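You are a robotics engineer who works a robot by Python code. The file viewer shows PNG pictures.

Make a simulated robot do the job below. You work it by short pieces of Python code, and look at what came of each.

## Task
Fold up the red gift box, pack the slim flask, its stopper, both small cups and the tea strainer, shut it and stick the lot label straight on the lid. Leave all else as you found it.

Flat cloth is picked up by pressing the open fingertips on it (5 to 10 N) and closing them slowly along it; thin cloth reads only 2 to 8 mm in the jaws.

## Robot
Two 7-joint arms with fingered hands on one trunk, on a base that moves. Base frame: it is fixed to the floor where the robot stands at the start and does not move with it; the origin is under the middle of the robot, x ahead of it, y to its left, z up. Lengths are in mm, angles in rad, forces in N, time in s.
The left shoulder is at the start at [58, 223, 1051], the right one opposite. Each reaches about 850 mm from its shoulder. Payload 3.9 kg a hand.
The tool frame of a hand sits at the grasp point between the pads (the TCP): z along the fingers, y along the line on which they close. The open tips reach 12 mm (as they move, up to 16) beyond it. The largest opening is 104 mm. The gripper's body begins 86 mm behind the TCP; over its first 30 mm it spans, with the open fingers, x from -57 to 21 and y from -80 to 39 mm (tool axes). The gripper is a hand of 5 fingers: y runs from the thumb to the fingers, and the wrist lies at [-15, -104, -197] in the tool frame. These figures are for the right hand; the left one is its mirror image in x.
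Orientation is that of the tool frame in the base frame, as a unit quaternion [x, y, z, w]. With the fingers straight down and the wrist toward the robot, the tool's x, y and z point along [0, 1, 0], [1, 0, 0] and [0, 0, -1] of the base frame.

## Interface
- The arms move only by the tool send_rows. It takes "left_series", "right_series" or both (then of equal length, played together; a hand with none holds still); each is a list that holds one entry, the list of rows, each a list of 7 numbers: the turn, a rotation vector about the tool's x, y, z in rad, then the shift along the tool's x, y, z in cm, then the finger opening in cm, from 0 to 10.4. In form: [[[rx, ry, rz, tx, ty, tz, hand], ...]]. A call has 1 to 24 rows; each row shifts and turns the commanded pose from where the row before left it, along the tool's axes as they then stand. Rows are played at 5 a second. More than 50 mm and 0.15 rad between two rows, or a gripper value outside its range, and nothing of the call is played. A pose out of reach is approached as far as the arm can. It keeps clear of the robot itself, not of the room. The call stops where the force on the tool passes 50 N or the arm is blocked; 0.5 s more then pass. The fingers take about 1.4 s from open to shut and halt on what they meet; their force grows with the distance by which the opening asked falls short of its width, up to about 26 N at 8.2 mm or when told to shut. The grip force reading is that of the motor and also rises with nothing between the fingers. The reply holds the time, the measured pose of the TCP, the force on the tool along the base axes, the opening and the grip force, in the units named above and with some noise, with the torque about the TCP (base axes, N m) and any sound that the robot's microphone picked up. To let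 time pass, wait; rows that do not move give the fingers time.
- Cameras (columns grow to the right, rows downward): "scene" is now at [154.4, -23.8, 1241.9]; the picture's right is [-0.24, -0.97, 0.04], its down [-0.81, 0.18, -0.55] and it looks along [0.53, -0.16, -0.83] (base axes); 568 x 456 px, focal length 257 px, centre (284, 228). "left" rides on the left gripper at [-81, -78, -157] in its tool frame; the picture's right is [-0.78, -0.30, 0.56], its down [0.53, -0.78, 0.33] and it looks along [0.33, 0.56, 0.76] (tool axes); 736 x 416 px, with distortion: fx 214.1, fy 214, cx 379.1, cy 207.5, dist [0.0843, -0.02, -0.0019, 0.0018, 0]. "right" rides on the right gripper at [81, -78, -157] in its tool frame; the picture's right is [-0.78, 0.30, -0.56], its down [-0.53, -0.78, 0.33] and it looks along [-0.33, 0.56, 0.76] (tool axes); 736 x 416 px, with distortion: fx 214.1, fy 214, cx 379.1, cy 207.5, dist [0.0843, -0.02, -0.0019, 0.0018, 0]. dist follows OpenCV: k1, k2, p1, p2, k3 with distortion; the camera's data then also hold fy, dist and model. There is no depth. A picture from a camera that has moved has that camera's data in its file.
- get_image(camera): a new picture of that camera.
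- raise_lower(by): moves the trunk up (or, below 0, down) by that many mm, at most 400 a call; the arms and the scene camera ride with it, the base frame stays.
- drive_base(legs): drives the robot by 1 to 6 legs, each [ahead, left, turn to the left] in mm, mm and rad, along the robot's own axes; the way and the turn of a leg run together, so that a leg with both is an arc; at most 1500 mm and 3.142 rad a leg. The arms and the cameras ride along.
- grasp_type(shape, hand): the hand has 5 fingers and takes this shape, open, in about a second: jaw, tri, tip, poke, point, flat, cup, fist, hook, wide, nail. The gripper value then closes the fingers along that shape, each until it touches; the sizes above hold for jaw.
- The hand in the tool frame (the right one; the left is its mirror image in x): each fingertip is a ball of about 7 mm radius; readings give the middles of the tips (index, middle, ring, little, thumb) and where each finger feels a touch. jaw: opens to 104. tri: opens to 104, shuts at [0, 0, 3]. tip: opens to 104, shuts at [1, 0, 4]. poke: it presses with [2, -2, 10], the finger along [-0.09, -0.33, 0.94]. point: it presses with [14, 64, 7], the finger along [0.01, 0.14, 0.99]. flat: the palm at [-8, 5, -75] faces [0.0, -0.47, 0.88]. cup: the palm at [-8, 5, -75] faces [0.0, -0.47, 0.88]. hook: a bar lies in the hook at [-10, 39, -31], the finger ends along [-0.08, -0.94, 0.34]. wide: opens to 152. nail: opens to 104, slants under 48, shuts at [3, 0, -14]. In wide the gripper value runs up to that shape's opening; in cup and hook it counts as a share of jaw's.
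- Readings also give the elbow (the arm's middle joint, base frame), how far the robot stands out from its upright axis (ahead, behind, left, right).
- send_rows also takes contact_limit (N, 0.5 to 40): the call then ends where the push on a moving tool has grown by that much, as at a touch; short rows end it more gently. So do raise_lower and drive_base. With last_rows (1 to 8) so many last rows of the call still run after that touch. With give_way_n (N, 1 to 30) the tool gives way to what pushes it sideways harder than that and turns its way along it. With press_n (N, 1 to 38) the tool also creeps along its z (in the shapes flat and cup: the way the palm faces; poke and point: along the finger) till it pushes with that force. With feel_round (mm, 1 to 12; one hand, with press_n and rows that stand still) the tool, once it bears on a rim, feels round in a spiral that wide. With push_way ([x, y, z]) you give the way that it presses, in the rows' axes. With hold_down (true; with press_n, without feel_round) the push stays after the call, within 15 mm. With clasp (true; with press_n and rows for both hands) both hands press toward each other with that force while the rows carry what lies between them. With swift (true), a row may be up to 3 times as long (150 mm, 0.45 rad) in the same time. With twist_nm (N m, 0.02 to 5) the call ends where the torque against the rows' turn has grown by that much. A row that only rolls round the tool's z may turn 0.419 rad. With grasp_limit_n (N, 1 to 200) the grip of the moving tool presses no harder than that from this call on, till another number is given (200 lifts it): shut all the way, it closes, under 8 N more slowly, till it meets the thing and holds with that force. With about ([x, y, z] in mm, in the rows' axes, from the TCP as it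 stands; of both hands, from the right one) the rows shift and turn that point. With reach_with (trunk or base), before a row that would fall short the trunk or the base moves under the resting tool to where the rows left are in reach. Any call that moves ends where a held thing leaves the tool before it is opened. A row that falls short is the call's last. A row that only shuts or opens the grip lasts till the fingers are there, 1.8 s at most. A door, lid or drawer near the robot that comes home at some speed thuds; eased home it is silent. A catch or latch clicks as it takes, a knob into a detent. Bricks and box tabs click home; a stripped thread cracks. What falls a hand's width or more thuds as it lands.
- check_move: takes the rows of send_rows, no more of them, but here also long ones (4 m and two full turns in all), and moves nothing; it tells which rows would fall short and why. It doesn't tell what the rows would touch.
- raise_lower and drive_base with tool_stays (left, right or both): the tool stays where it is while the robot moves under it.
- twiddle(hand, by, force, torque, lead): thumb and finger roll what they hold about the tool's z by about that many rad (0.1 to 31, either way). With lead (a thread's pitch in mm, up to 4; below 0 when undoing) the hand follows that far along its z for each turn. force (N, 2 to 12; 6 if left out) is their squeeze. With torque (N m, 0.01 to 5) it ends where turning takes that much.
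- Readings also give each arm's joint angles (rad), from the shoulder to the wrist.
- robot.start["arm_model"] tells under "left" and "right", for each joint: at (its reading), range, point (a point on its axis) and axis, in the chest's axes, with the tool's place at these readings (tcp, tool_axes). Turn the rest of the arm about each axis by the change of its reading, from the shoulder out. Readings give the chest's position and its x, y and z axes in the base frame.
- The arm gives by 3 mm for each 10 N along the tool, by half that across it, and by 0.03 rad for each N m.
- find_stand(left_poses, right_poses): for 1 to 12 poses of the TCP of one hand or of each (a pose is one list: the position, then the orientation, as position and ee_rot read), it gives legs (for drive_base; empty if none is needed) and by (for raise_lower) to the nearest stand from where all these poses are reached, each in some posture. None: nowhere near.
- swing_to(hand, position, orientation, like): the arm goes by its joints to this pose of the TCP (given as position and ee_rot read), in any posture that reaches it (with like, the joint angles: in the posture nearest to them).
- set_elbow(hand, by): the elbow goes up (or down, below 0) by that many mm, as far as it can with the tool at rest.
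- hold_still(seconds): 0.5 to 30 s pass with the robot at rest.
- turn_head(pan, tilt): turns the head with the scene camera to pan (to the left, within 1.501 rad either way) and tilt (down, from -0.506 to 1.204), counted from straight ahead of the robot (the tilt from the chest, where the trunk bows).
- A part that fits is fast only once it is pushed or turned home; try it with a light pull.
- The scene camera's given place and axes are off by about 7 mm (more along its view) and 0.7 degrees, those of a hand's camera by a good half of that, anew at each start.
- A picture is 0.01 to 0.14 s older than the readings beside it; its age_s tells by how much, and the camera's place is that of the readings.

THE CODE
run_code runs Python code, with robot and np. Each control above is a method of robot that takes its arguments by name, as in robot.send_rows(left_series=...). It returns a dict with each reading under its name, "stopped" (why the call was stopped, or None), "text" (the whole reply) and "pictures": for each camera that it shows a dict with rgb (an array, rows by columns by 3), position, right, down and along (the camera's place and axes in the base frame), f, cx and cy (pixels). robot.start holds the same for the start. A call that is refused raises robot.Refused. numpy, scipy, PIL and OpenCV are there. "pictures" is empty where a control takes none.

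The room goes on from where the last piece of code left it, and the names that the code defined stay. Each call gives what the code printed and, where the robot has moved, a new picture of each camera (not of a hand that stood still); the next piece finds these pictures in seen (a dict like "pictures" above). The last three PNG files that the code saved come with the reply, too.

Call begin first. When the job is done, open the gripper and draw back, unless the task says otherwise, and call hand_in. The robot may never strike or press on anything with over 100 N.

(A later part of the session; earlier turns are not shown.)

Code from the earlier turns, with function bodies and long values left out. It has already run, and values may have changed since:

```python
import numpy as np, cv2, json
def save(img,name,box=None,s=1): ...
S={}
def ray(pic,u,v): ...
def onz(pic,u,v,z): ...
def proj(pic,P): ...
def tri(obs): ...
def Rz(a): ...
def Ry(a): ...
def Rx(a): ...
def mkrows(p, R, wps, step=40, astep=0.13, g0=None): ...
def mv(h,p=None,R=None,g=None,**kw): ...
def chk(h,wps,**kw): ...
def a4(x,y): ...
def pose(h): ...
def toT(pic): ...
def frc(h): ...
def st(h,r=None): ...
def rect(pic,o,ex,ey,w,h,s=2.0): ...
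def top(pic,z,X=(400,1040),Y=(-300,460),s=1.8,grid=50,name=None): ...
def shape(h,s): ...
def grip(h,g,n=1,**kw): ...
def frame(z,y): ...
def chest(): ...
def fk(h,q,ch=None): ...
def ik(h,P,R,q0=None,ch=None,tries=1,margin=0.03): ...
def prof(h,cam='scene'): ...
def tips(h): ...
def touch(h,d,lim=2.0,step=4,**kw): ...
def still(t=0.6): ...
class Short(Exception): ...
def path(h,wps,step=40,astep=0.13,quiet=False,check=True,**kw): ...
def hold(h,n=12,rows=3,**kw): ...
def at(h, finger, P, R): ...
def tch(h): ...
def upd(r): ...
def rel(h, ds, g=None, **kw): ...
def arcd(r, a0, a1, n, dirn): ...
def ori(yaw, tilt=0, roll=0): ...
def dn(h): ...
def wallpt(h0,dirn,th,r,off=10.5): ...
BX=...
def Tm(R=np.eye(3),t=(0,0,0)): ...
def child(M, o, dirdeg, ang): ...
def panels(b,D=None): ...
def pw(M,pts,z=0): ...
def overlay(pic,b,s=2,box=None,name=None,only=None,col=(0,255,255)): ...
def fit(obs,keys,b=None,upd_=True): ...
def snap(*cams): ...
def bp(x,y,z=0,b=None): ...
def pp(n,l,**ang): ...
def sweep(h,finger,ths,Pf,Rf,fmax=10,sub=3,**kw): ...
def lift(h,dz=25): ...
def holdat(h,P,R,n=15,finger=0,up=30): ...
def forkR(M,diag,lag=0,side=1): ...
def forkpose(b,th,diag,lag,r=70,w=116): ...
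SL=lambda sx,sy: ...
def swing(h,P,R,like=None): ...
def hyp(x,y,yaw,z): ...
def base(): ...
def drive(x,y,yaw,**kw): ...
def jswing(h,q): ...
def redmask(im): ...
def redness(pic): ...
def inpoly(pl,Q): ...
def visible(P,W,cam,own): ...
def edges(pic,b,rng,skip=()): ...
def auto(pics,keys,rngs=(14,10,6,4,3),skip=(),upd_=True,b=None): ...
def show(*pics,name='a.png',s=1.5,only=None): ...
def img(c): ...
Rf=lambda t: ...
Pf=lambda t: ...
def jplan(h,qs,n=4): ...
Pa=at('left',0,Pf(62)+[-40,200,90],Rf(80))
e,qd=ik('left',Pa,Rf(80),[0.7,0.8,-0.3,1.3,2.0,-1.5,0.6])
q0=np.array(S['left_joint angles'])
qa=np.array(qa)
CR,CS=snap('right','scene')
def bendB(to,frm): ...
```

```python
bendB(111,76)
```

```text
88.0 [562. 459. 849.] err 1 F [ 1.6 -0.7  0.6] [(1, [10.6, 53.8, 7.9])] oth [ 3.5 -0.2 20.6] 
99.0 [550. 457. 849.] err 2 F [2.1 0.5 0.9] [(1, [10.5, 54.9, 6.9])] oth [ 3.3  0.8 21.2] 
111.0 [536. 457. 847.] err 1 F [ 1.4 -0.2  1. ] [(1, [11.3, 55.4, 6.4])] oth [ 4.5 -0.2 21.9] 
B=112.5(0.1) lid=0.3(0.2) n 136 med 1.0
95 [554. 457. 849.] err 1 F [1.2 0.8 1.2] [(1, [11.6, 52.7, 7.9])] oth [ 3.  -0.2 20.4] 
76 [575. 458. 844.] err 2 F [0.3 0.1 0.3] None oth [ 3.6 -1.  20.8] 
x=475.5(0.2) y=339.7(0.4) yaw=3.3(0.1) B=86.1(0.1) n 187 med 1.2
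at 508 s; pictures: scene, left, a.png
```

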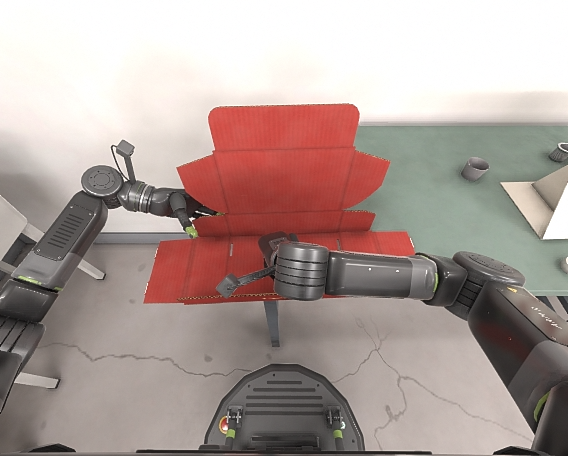

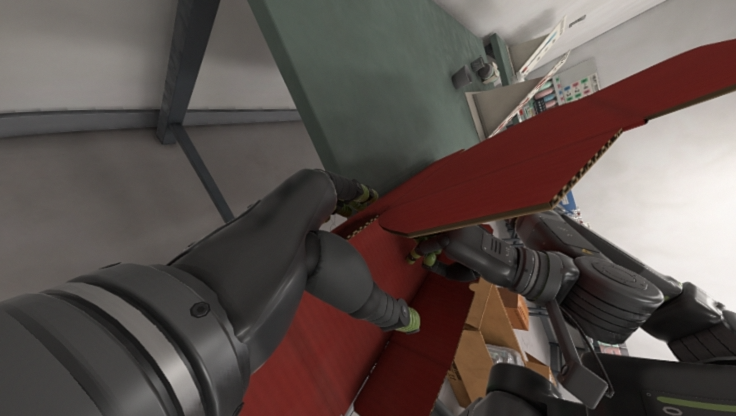

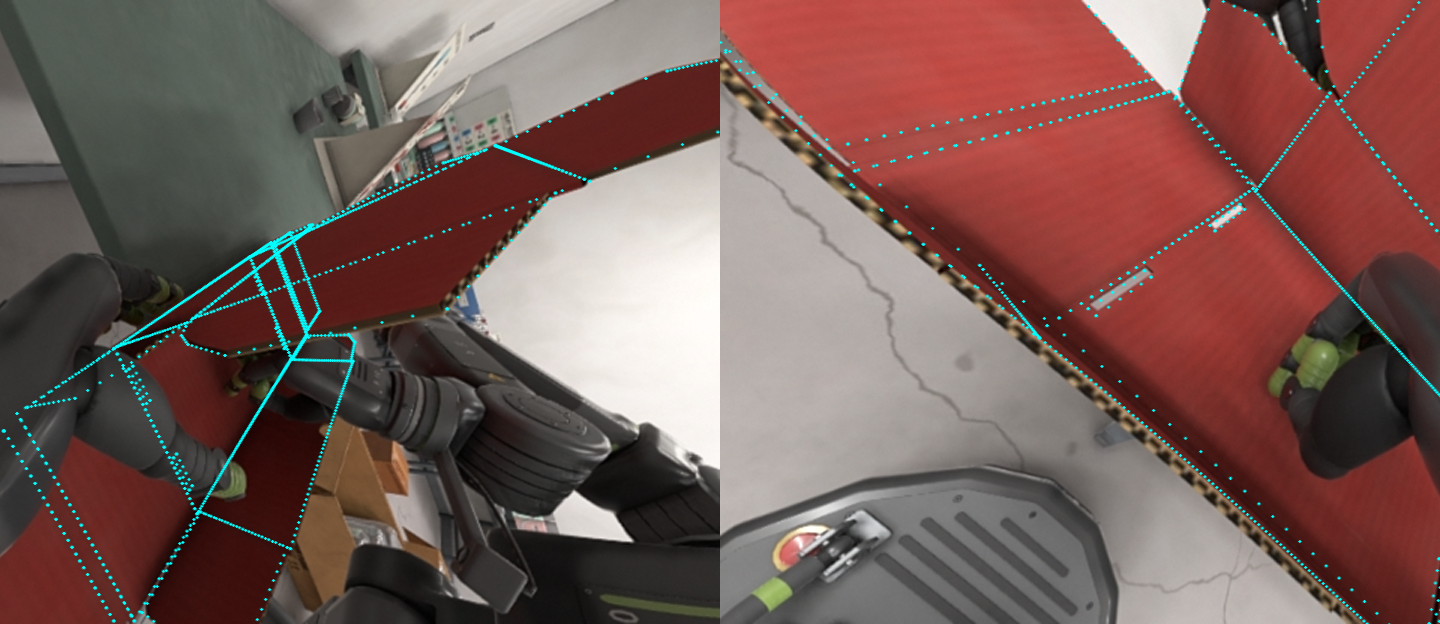

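```python
bendB(114,76)
```

```text
89.0 [560. 461. 849.] err 2 F [ 1.2  0.6 -0.1] [(1, [11.0, 55.6, 7.9])] oth [ 4.3  0.4 20.8] 
101.0 [548. 459. 847.] err 2 F [0.9 1.2 0.8] [(1, [11.4, 55.3, 7.9])] oth [ 3.5  0.1 21.5] 
114.0 [530. 456. 847.] err 2 F [ 3.  -1.1  0. ] [(1, [12.1, 55.0, 7.1]), (2, [29.3, 55.6, 4.3])] oth [ 3.6  0.4 19.9] 
B=115.6(0.1) lid=1.7(0.3) n 126 med 1.5
95 [553. 460. 847.] err 2 F [ 0.8 -0.9  0.3] [(1, [12.3, 53.3, 8.0])] oth [ 4.  -0.1 20.9] 
76 [574. 457. 846.] err 3 F [0.2 0.5 0.6] None oth [ 3.3  0.2 19.7] 
x=474.1(0.1) y=339.6(0.4) yaw=3.1(0.1) B=88.2(0.0) n 179 med 0.8
at 521 s; pictures: scene, a.png
```

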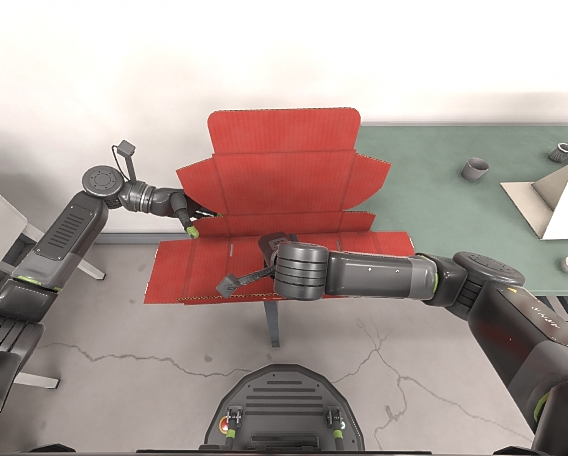

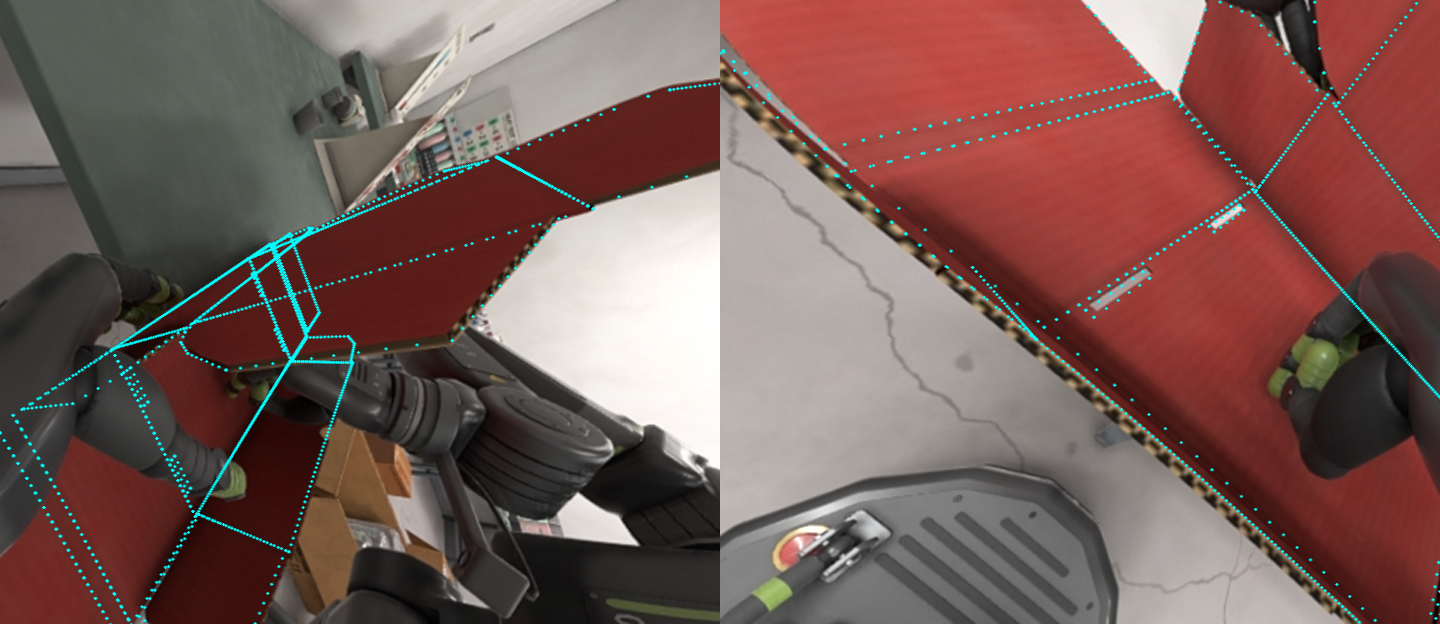

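```python
path('left',[(at('left',0,Pf(80)+[0,130,25],Rf(85)),Rf(85))],step=25)
shape('left','poke'); grip('left',0)
lift('right',25)
r=upd(robot.raise_lower(by=70,tool_stays='right')); print(r['stopped'],chest()[0])
RH=ori(68+BX['yaw'],15)
holdat('right',bp(12,-30),RH,14,up=25)
RW=ori(-60+BX['yaw'],25)
print(chk('left',[(at('left',0,bp(-110,200,160),RW),RW)]))
```

```text
> right_touch: [[6.9, -9.5, 6.0], -, -, -, -]
left p [522.9 624.4 886.2] z [-0.58 -0.76 -0.27] y [ 0.8  -0.5  -0.32] F [-0.5 -0.2  0.1] gap 97.3 gf 0.0 stop None t 524.9
None [  68.729  349.064 1177.7  ]
right p [488.9 309.7 794.1] z [ 0.09  0.25 -0.96] y [0.31 0.91 0.27] F [ 0.5 -1.1 14.9] gap 0.0 gf 0.0 stop None t 533.9
left hand would fall short: row 2 (row 2: joint 4 at its end (1 is at the shoulder); short by 5.0 mm and 0.035 rad; the last pose is in reach with the trunk moved by 50.0 mm; with reach_with the robot looks for a place from which the rows are in reach)
left fingertips at the last pose, as now bent (base frame): [[307.0, 563.0, 941.0], [302.0, 589.0, 985.0], [311.0, 604.0, 991.0], [318.0, 615.0, 997.0], [292.0, 577.0, 980.0]]
at 534 s; pictures: scene, right, left
```

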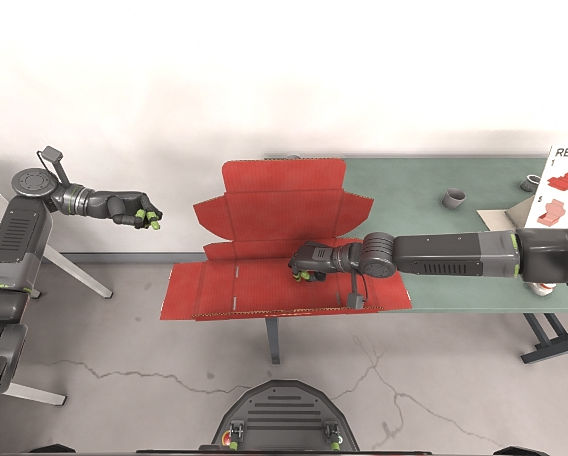

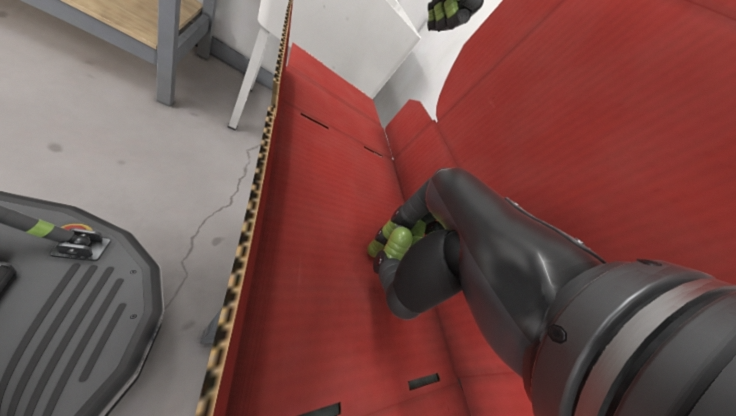

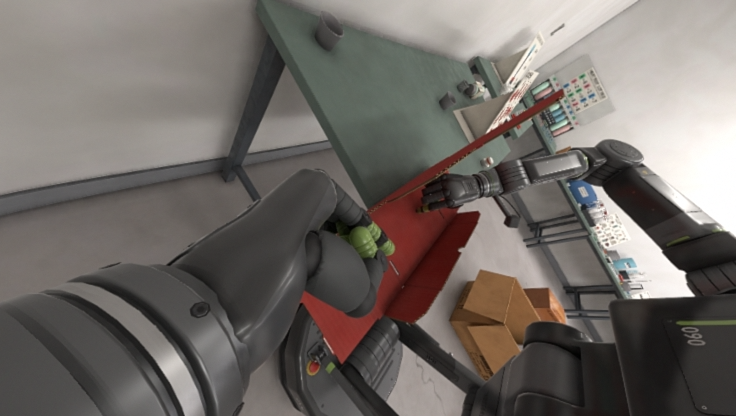

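```python
CL,CR,CS=snap('left','right','scene'); auto([CL,CR,CS],['x','y','yaw','F','B'])
Pf=lambda t: pp('BL',(62,-55,-9),BL=t)
Rf=lambda t: ori(BX['yaw']+np.interp(t,[20,70,120],[-90,-72,-58]),45)
P0=pp('BL',(130,-70,-16),BL=0)
path('left',[(at('left',0,P0,Rf(0)),Rf(0))])
path('left',[(at('left',0,Pf(-6),Rf(0)),Rf(0))],step=14,contact_limit=3)
print(S['left_joint angles'])
r=sweep('left',0,[-6,20,45,70,95,118],Pf,Rf,sub=4)
CL,CR=snap('left','right'); b=auto([CL,CR],['BL','B'],b=dict(BX,BL=118),upd_=False)
r=sweep('left',0,[118,90,66],Pf,Rf,sub=4)
CL,CR=snap('left','right'); BX['BL']=86; auto([CL,CR],['x','y','yaw','B','BL']); show(CL,CR)
```

```text
x=476.8(0.2) y=340.4(0.2) yaw=2.9(0.1) F=76.1(0.3) B=87.4(0.2) n 481 med 1.2
   > right_touch: [[5.1, 3.2, 11.0], -, -, -, -]
left p [567.6 607.  853.1] z [ 0.04 -0.71 -0.7 ] y [ 0.03 -0.7   0.71] F [ 0.3 -0.1  0.6] gap 0.0 gf 0.0 stop None t 537.7
   > right_touch: [[4.9, 4.1, 12.0], -, -, -, -]
left p [567.8 538.2 838. ] z [ 0.03 -0.7  -0.71] y [ 0.03 -0.71  0.7 ] F [-0.7  0.3 -0.5] gap 0.0 gf 0.0 stop None t 541.1
[0.555, 0.393, -0.035, 1.026, 1.78, -1.691, -1.592]
20 [541. 533. 839.] err 4 F [0.5 0.8 0.9] [(0, [-8.1, 1.3, 4.7])] oth [-2.1 -5.3 16.8] 
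45 [513. 523. 837.] err 1 F [ 0.6  1.7 -0.2] [(0, [-5.7, 3.1, 9.4])] oth [ 2.7  1.4 13.7] 
70 [497. 500. 839.] err 1 F [-0.  1.  0.] [(0, [-4.6, 4.0, 10.9])] oth [ 1.1  1.5 13.4] 
95 [492. 474. 839.] err 1 F [-0.8  1.6  0.2] [(0, [-5.6, 3.0, 11.2])] oth [ 0.5 -0.3 13.3] 
118 [489. 454. 836.] err 9 F [-0.9  0.1  0.8] [(0, [-6.1, -4.6, 9.2])] oth [-1.4 -4.9 14.5] 
BL=112.8(0.7) B=86.4(0.1) n 127 med 1.4
90 [495. 476. 842.] err 6 F [0.3 0.6 0.3] None oth [-2.2 -3.2 14. ] 
66 [498. 505. 838.] err 1 F [0.3 0.5 0.3] None oth [-2.9 -4.9 14.9] 
x=473.7(0.1) y=340.0(0.3) yaw=2.9(0.0) B=82.5(0.0) BL=82.2(0.9) n 176 med 0.7
at 555 s; pictures: scene, left, a.png
```

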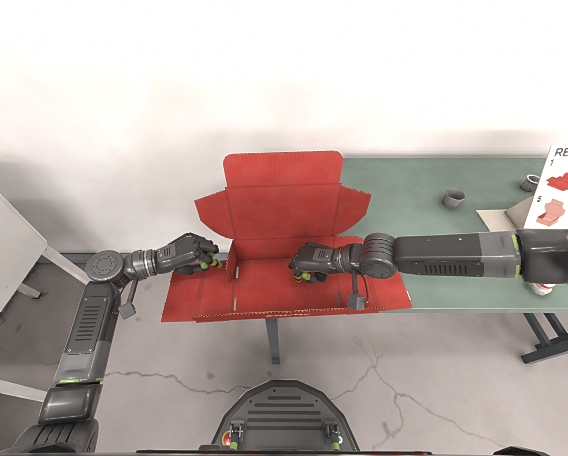

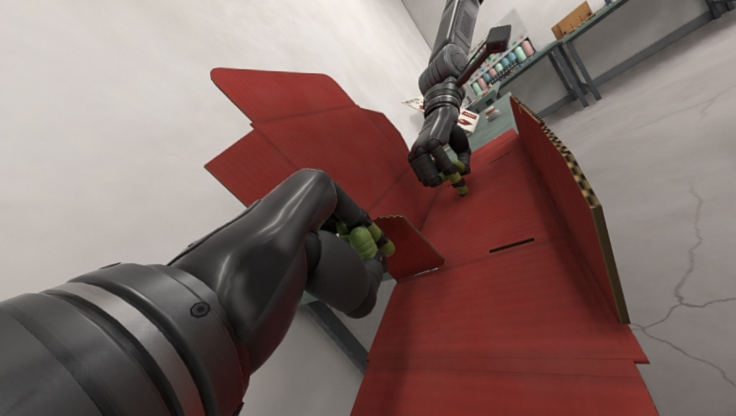

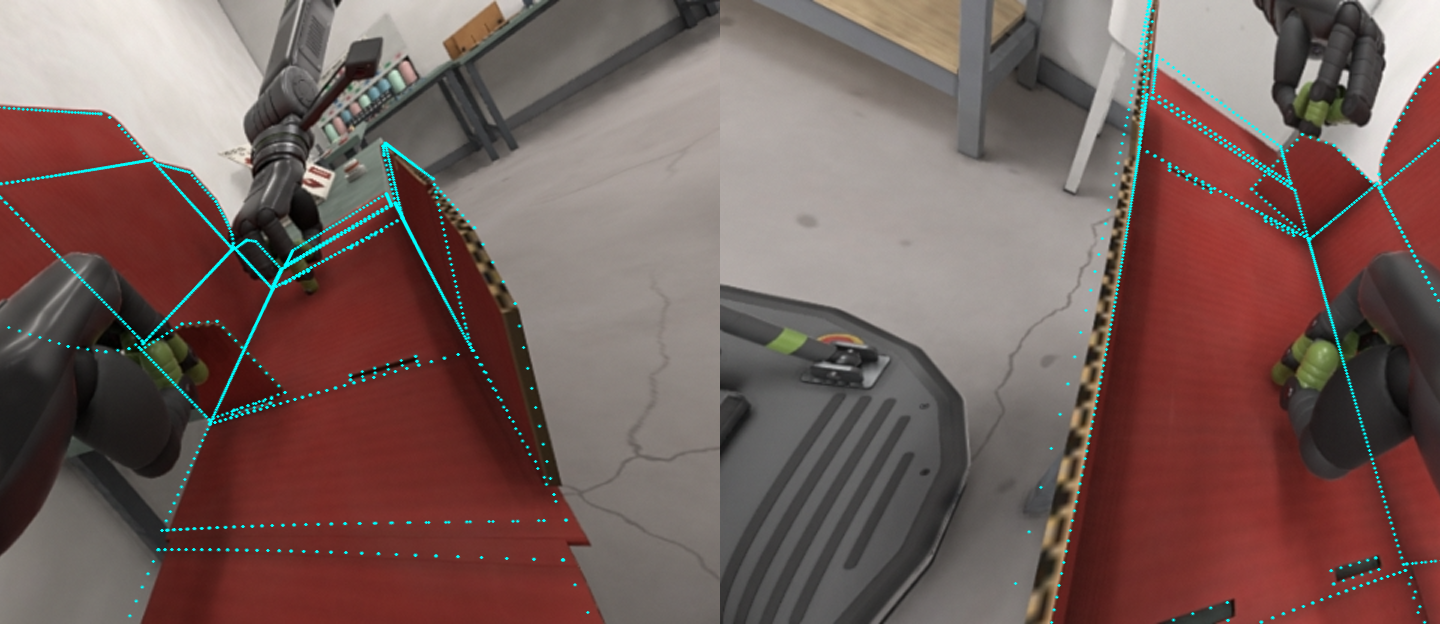

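```python
BX['F']=78
RW=ori(-80+BX['yaw'],25)
Pf=lambda t: pp('F',(66,-70,-9),F=t)
path('left',[(at('left',0,bp(0,170,115),Rf(60)),Rf(60)),(at('left',0,bp(-40,120,120),RW),RW),(at('left',0,bp(-120,75,110),RW),RW),(at('left',0,Pf(66),RW),RW)],step=30)
r=sweep('left',0,[66,85,102,117],Pf,lambda t:RW,sub=3)
CL,CR=snap('left','right'); b=auto([CL,CR],['F'],b=dict(BX,F=115),upd_=False)
r=sweep('left',0,[117,95,72],Pf,lambda t:RW,sub=4)
CL,CR=snap('left','right'); BX['F']=88; auto([CL,CR],['x','y','yaw','B','F','BL']); show(CL,CR)
```

```text
> right_touch: [[5.1, 4.8, 11.7], -, -, -, -]
left p [358.1 403.5 842.7] z [ 0.09 -0.41 -0.91] y [ 0.2  -0.88  0.42] F [1.  0.4 0.5] gap 0.0 gf 0.1 stop None t 558.6
85 [377. 403. 845.] err 3 F [ 0.7 -0.2  0. ] None oth [-1.3  5.4 13.7] 
102 [392. 408. 849.] err 3 F [-2.   0.6 -0.1] [(0, [2.4, 1.1, 9.2])] oth [-1.8  2.6 13.1] 
117 [414. 401. 844.] err 6 F [-2.2 -0.1  0. ] [(0, [4.2, 5.0, 11.1])] oth [-0.7  2.6 15.1] 
F=121.9(0.7) n 198 med 2.1
95 [385. 411. 847.] err 5 F [-1.  -0.5 -0.2] [(0, [3.5, 0.4, 5.4])] oth [-1.6  2.1 13.9] 
72 [363. 404. 840.] err 3 F [-0.1 -0.3  0.1] None oth [-0.9  1.7 13.5] 
x=473.1(0.2) y=342.0(0.2) yaw=2.4(0.1) B=81.5(0.1) F=89.6(0.3) BL=86.6(0.7) n 240 med 1.2
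at 567 s; pictures: scene, right, left, a.png
```

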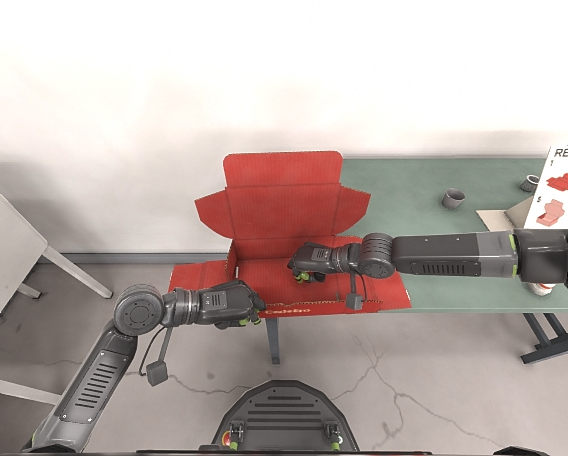

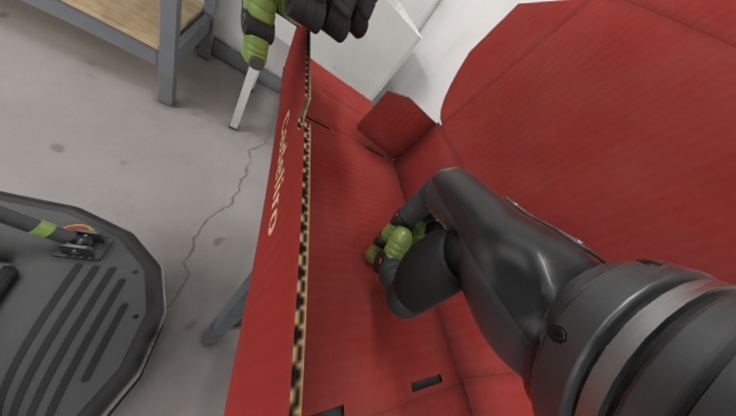

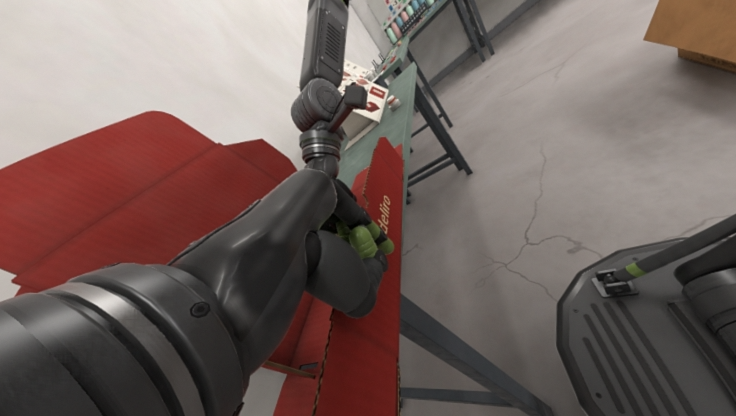

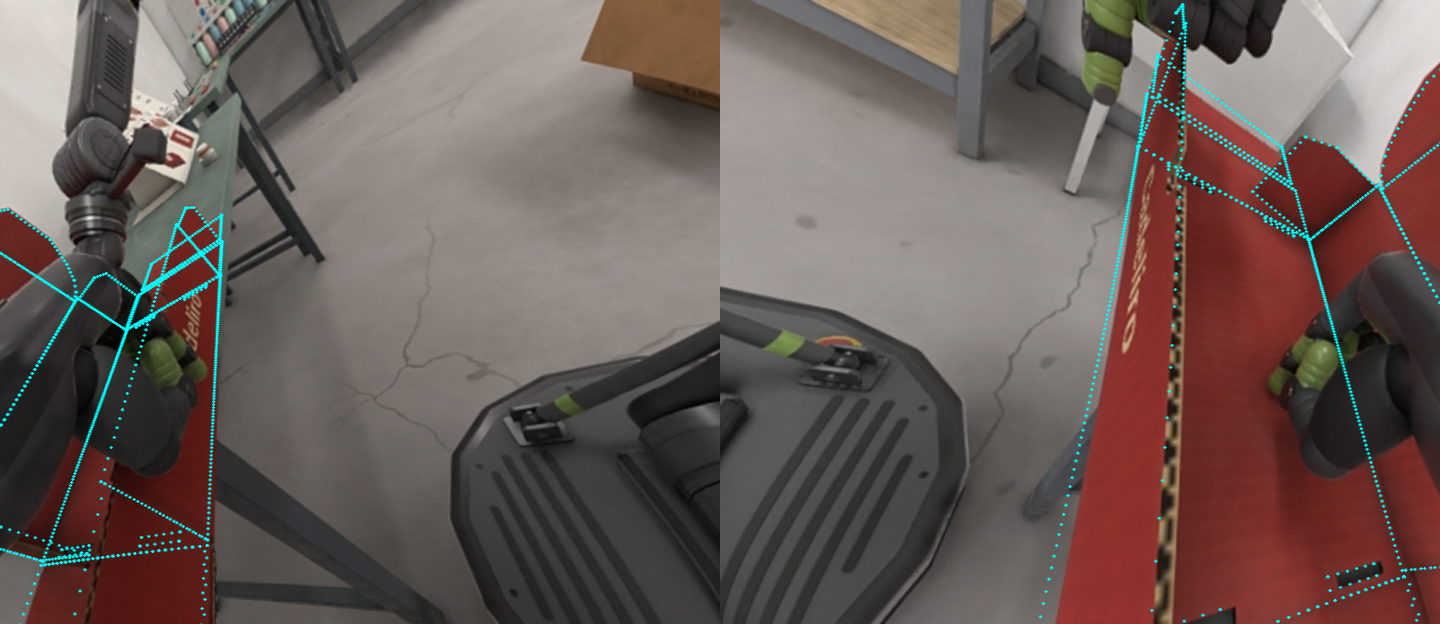

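```python
Pf=lambda t: pp('FL',(np.interp(t,[70,118],[59,64]),52,-9),FL=t)
Rf=lambda t: ori(BX['yaw']+np.interp(t,[20,118],[-72,-95]),38)
path('left',[(at('left',0,bp(-125,110,70),RW),RW),(at('left',0,Pf(-14),Rf(0)),Rf(0))],step=30)
r=sweep('left',0,[-14,20,45,70,95,108,118],Pf,Rf,sub=3)
CL,CR=snap('left','right'); b=auto([CL,CR],['FL','F'],b=dict(BX,FL=116),upd_=False)
r=sweep('left',0,[118,100,85,66],Pf,Rf,sub=3)
CL,CR=snap('left','right'); BX['FL']=86; auto([CL,CR],['x','y','yaw','B','F','BL','FL']); show(CL,CR)
```

```text
> right_touch: [[6.9, -5.6, 8.2], -, -, -, -]
left p [361.8 523.2 837.7] z [ 0.21 -0.57 -0.79] y [ 0.28 -0.74  0.61] F [-0.5  0.1 -0.3] gap 0.0 gf 0.0 stop None t 568.8
20 [392. 528. 834.] err 3 F [-0.8  0.7 -0.9] [(0, [2.8, 2.3, 9.6])] oth [-0.8  2.2 12.9] 
45 [421. 513. 834.] err 5 F [-0.8  0.3 -0.4] [(0, [3.4, 5.4, 11.3])] oth [-1.   2.6 14. ] 
70 [438. 504. 832.] err 5 F [-0.   0.7 -0.1] [(0, [3.1, 0.7, 10.1])] oth [-0.7  3.1 13.1] 
95 [447. 474. 835.] err 1 F [-1.1  0.9 -0.3] [(0, [-4.9, 2.7, 11.0])] oth [-1.5  2.5 13.5] 
108 [448. 462. 834.] err 3 F [-0.6 -0.   0.2] [(0, [-4.9, 0.9, 9.6])] oth [-1.1  2.3 15.9] 
118 [448. 444. 837.] err 5 F [0.1 0.5 0.3] [(0, [-4.4, 4.8, 11.3])] oth [-2.4  0.9 15.1] 
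FL=120.8(2.6) F=87.2(0.3) n 174 med 1.6
100 [447. 471. 831.] err 4 F [-0.1  1.   0.5] None oth [-1.3  0.7 12.8] 
85 [445. 484. 834.] err 1 F [-0.6  0.1  0.1] None oth [-1.1  3.3 14.7] 
66 [435. 501. 835.] err 1 F [-0.1 -0.3  0.2] None oth [-0.6  1.4 13.6] 
x=475.0(0.2) y=338.9(0.3) yaw=3.0(0.1) B=81.9(0.1) F=84.4(0.3) BL=84.1(2.2) FL=83.7(1.4) n 245 med 1.3
at 583 s; pictures: scene, left, a.png
```

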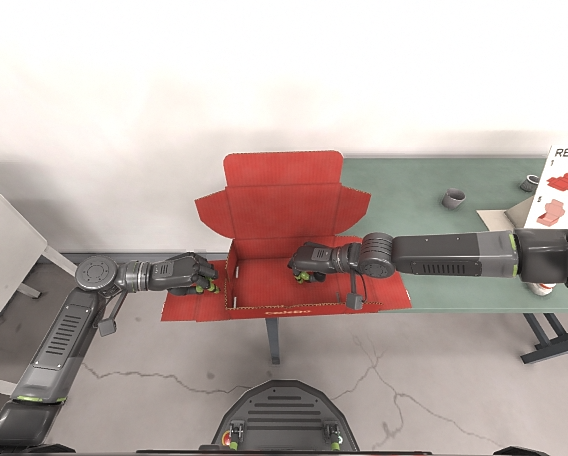

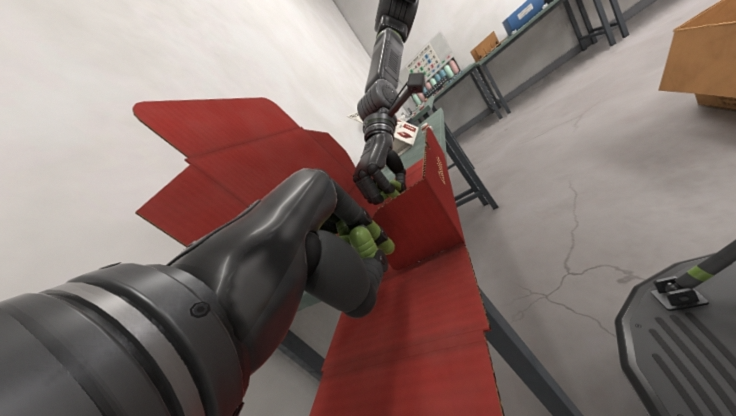

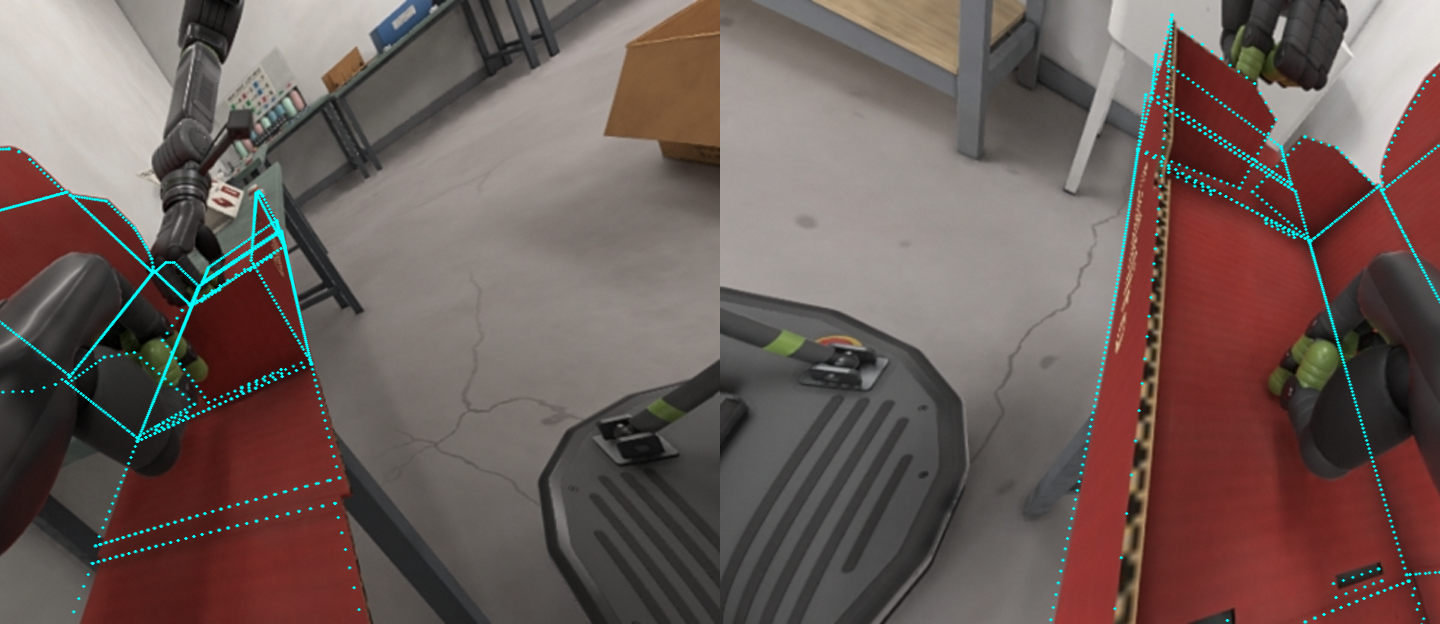

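```python
lift('right',25)
path('right',[(at('right',0,bp(0,-50,125),RH),RH),(at('right',0,bp(0,-220,140),ori(75,30)),ori(75,30))],step=30)
RH=ori(-68+BX['yaw'],15)
path('left',[(at('left',0,bp(-30,180,120),Rf(60)),Rf(60)),(at('left',0,bp(0,10,120),RH),RH)],step=30)
holdat('left',bp(3,0),RH,14,up=30)
CL,CR,CS=snap('left','right','scene'); auto([CL,CR,CS],['x','y','yaw','F','B','FL','BL'])
Pf=lambda t: pp('BR',(np.interp(t,[70,118],[59,64]),52,-9),BR=t)
Rf=lambda t: ori(BX['yaw']+np.interp(t,[20,70,120],[90,72,60]),45)
P0=pp('BR',(130,70,-16),BR=0)
path('right',[(at('right',0,bp(30,-270,110),Rf(0)),Rf(0)),(at('right',0,P0,Rf(0)),Rf(0))])
path('right',[(at('right',0,Pf(-6),Rf(0)),Rf(0))],step=14,contact_limit=3)
print(S['right_joint angles'],S['right_elbow'])
```

```text
right p [486.9 114.1 924.5] z [ 0.13  0.49 -0.86] y [0.22 0.83 0.51] F [ 0.6 -0.3  1.2] gap 0.0 gf 0.1 stop None t 586.7
left p [478.1 351.5 903.6] z [ 0.11 -0.23 -0.97] y [ 0.41 -0.88  0.26] F [-1.   0.2  0.4] gap 0.0 gf 0.0 stop None t 589.6
left p [481.1 339.1 792.4] z [ 0.12 -0.24 -0.96] y [ 0.4  -0.87  0.27] F [ 0.   0.1 14.8] gap 0.0 gf 0.0 stop None t 593.0
x=478.5(0.1) y=340.7(0.2) yaw=2.7(0.0) F=82.2(0.3) B=82.1(0.1) FL=79.9(1.4) BL=111.2(1.3) n 497 med 1.1
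Traceback (most recent call last):
  File "code77", line 11, in <module>
    path('right',[(at('right',0,bp(30,-270,110),Rf(0)),Rf(0)),(at('right',0,P0,Rf(0)),Rf(0))])
    ~~~~^^^^^^^^^^^^^^^^^^^^^^^^^^^^^^^^^^^^^^^^^^^^^^^^^^^^^^^^^^^^^^^^^^^^^^^^^^^^^^^^^^^^^^
  File "code22", line 16, in path
    if 'every row is in reach' not in t: raise Short(t.split('\n')[0])
                                         ^^^^^^^^^^^^^^^^^^^^^^^^^^^^^
Short: right hand would fall short: row 7 (row 7: the arm is stretched; short by 4.0 mm and 0.0 rad; the last pose is in reach with the trunk moved by -100.0 mm; with reach_with the robot looks for a place from which the rows are in reach)
at 593 s; pictures: scene, right, left
```

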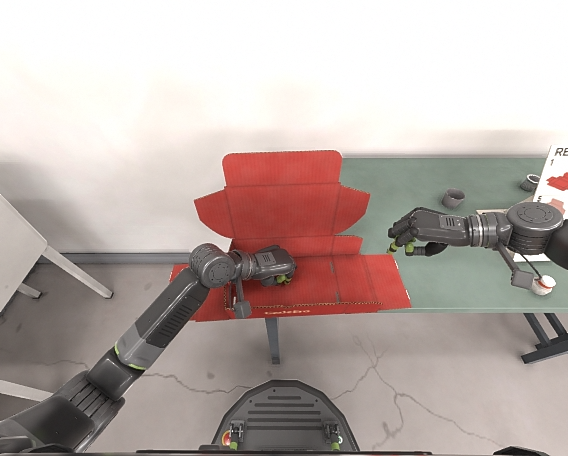

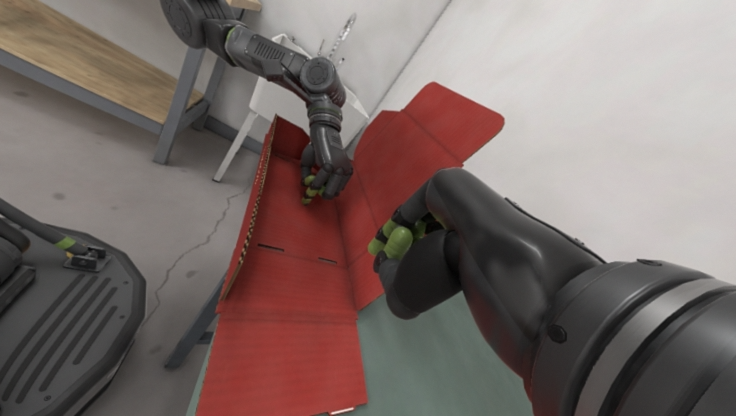

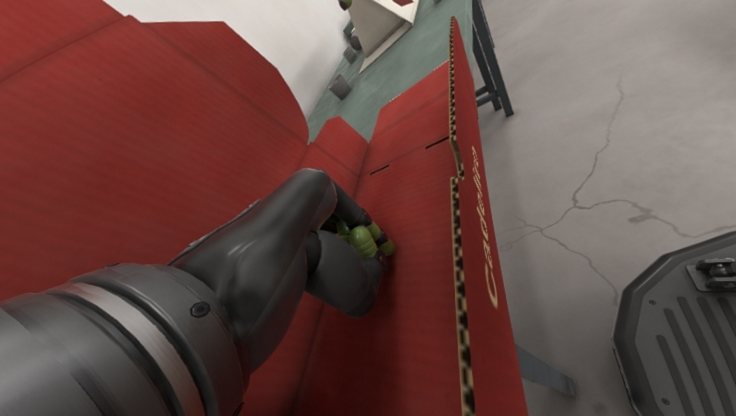

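```python
BX.update(BL=84,FL=84)
Rf=lambda t: ori(BX['yaw']+np.interp(t,[20,70,120],[82,70,60]),42)
P0=pp('BR',(104,64,-15),BR=0)
path('right',[(at('right',0,bp(40,-250,95),Rf(0)),Rf(0)),(at('right',0,P0,Rf(0)),Rf(0))])
path('right',[(at('right',0,Pf(-6),Rf(0)),Rf(0))],step=14,contact_limit=3)
print(S['right_joint angles'],S['right_elbow'])
r=sweep('right',0,[-6,20,45,70,95,108,119],Pf,Rf,sub=3)
CL,CR=snap('left','right'); b=auto([CL,CR],['BR','B'],b=dict(BX,BR=116),upd_=False)
r=sweep('right',0,[119,100,85,66],Pf,Rf,sub=3)
CL,CR=snap('left','right'); BX['BR']=86; auto([CL,CR],['x','y','yaw','B','F','BR']); show(CL,CR)
```

```text
> left_touch: [[-5.2, 2.0, 11.0], -, -, -, -]
right p [597.5 109.3 845.1] z [ 0.06  0.67 -0.74] y [0.07 0.74 0.67] F [-0.2  0.5 -0.7] gap 0.0 gf 0.2 stop None t 594.5
   > left_touch: [[-5.3, 2.0, 10.2], -, -, -, -]
right p [593.4 154.8 830.9] z [ 0.06  0.67 -0.74] y [0.07 0.74 0.67] F [ 0.9 -0.5 -0.6] gap 0.0 gf 0.0 stop None t 597.8
[0.819, 0.689, -0.927, 0.942, 2.485, -1.312, -1.801] [309.3, -50.8, 998.6]
20 [563. 158. 834.] err 2 F [0.7 0.5 1.2] [(0, [10.7, 7.2, -13.4])] oth [ 1.1 -1.9 15.6] 
45 [538. 161. 838.] err 6 F [1.4 0.7 0.7] [(0, [7.2, 7.3, -13.0])] oth [-1.9  1.2 14.1] 
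70 [521. 179. 837.] err 7 F [-0.3 -1.6  0.4] [(0, [9.1, 5.4, -11.9])] oth [-2.7  2.6 14.4] 
95 [514. 212. 843.] err 4 F [-0.4  0.3  0.4] [(0, [6.0, 1.9, 3.1])] oth [-2.8  1.8 13.8] 
108 [510. 223. 841.] err 1 F [-0.2 -0.7 -0.2] [(0, [6.0, -0.2, 2.5])] oth [-2.4  3.8 13.5] 
119 [510. 235. 842.] err 2 F [-0.7 -1.5  0.1] [(0, [6.4, -1.2, 2.5])] oth [-1.7  3.4 14.8] 
BR=118.7(0.6) B=85.4(0.0) n 178 med 1.5
100 [517. 221. 842.] err 9 F [-0.7 -0.3  0.5] [(0, [4.2, 3.3, 11.0])] oth [-1.5  3.  13.6] 
85 [514. 201. 842.] err 2 F [ 0.3 -0.4 -0.3] None oth [ 1.6 -2.7 14.5] 
66 [525. 180. 841.] err 2 F [ 0.3 -0.2 -0.2] None oth [ 5.7 -2.7 13.7] 
x=477.3(0.2) y=347.8(0.4) yaw=2.1(0.1) B=81.3(0.0) F=82.0(0.3) BR=77.5(0.8) n 183 med 0.9
at 612 s; pictures: scene, right, a.png
```

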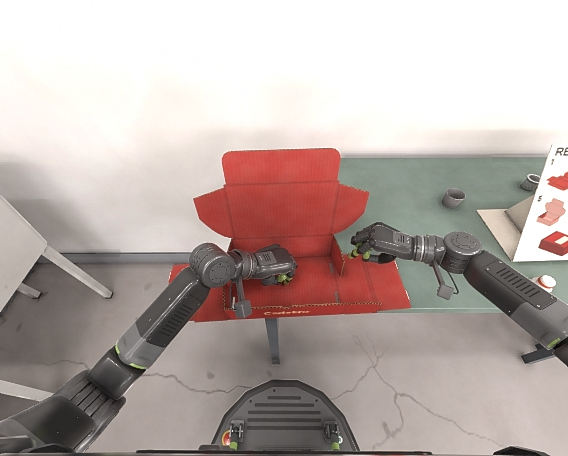

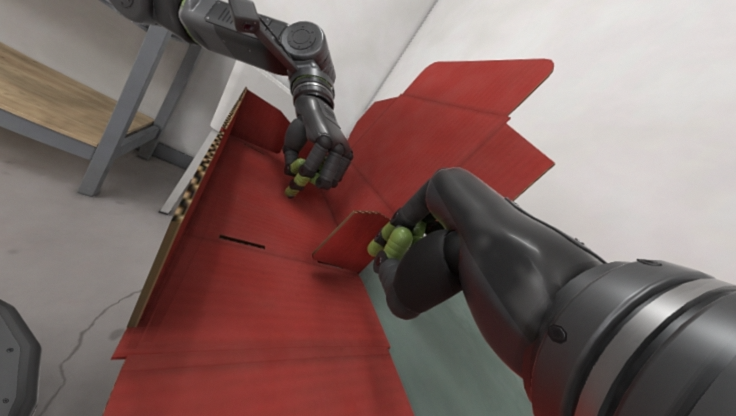

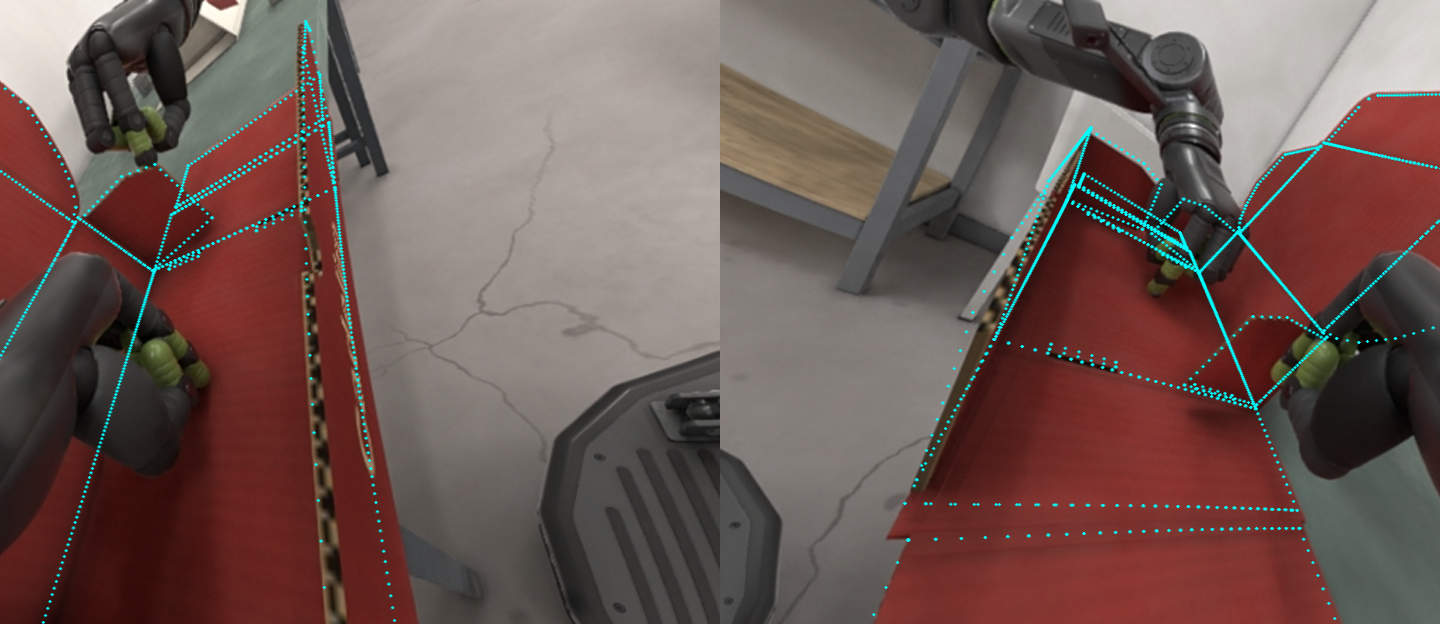

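```python
Pf=lambda t: pp('BR',(np.interp(t,[70,125],[60,65]),50,-9),BR=t)
r=sweep('right',0,[68,90,108,118,126],Pf,Rf,sub=3)
r=sweep('right',0,[126,105,88,66],Pf,Rf,sub=3)
CL,CR=snap('left','right'); BX['BR']=86; auto([CL,CR],['x','y','yaw','B','F','BR'])
Pf=lambda t: pp('FR',(np.interp(t,[70,122],[59,64]),-52,-9),FR=t)
Rf=lambda t: ori(BX['yaw']+np.interp(t,[20,118],[72,95]),38)
path('right',[(at('right',0,bp(0,-250,85),Rf(30)),Rf(30)),(at('right',0,bp(-120,-250,75),Rf(0)),Rf(0)),(at('right',0,Pf(-14),Rf(0)),Rf(0))],step=30)
r=sweep('right',0,[-14,20,45,70,95,108,122],Pf,Rf,sub=3)
r=sweep('right',0,[122,102,85,66],Pf,Rf,sub=3)
CL,CR=snap('left','right'); BX['FR']=86; auto([CL,CR],['x','y','yaw','B','F','BR','FR']); show(CL,CR)
```

```text
90 [509. 210. 840.] err 1 F [-0.1 -1.2  0.3] None oth [-2.2 -0.8 14.4] 
108 [508. 230. 842.] err 2 F [-0.1 -1.5 -0.5] [(0, [4.5, 4.8, 10.8])] oth [-3.6  3.9 15.1] 
118 [511. 243. 839.] err 2 F [ 0.1 -0.6  0.6] [(0, [4.7, 4.5, 10.8])] oth [ 2.1 -3.9 12.4] 
126 [510. 251. 838.] err 3 F [-0.7 -0.   0.2] [(0, [5.0, 3.0, 10.4])] oth [ 3.7 -5.3 14. ] 
105 [508. 228. 842.] err 2 F [-0.5 -0.8 -0.7] None oth [ 1.6 -3.6 13.6] 
88 [510. 208. 841.] err 1 F [-0.7  0.3 -0.2] None oth [-0.4 -2.2 14.7] 
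66 [522. 187. 837.] err 1 F [0.  0.3 0.4] None oth [-0.4 -1.8 13.1] 
x=475.6(0.1) y=350.9(0.3) yaw=1.9(0.1) B=79.8(0.0) F=81.1(0.3) BR=90.8(1.2) n 194 med 0.7
   > left_touch: [[-6.6, -4.3, 7.9], -, -, -, -]
right p [370.6 159.1 833. ] z [ 0.17  0.59 -0.79] y [0.22 0.76 0.61] F [-0.4  0.1 -0.8] gap 0.0 gf 0.0 stop None t 628.2
20 [405. 158. 836.] err 2 F [ 0.3 -0.1 -0.8] [(0, [-3.1, 3.3, 10.2])] oth [ 0.3 -1.1 13.2] 
45 [424. 163. 835.] err 10 F [-1.  -0.   0.6] [(0, [-1.3, 0.5, 2.0])] oth [-0.3 -1.8 13.5] 
70 [444. 192. 839.] err 2 F [-0.6 -0.9 -0.7] [(0, [-2.1, -0.1, 1.3])] oth [-0.7 -1.1 13.5] 
95 [452. 220. 846.] err 5 F [-0.1  0.   0.6] [(0, [6.3, 2.0, 3.1])] oth [-2.2  0.6 14.8] 
108 [450. 228. 842.] err 4 F [ 0.5 -0.5 -0.1] [(0, [6.8, 0.2, 1.1])] oth [-4.2  5.6 15. ] 
122 [451. 249. 841.] err 4 F [-0.1 -0.8  0.2] [(0, [5.9, 2.3, 3.7])] oth [-3.   4.  14.9] 
102 [453. 232. 843.] err 8 F [ 0.1 -0.4 -0.1] None oth [ 0.9 -4.9 13.8] 
85 [448. 205. 843.] err 2 F [-0.5 -0.6 -0.1] None oth [ 1.7 -2.4 13.1] 
66 [441. 187. 839.] err 2 F [ 0.4 -0.1  0.3] None oth [ 2.1 -4.1 13.6] 
x=469.3(0.1) y=356.3(0.3) yaw=2.0(0.1) B=79.8(0.1) F=83.2(0.3) BR=93.6(1.4) FR=85.2(1.9) n 284 med 1.2
at 643 s; pictures: scene, right, a.png
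```

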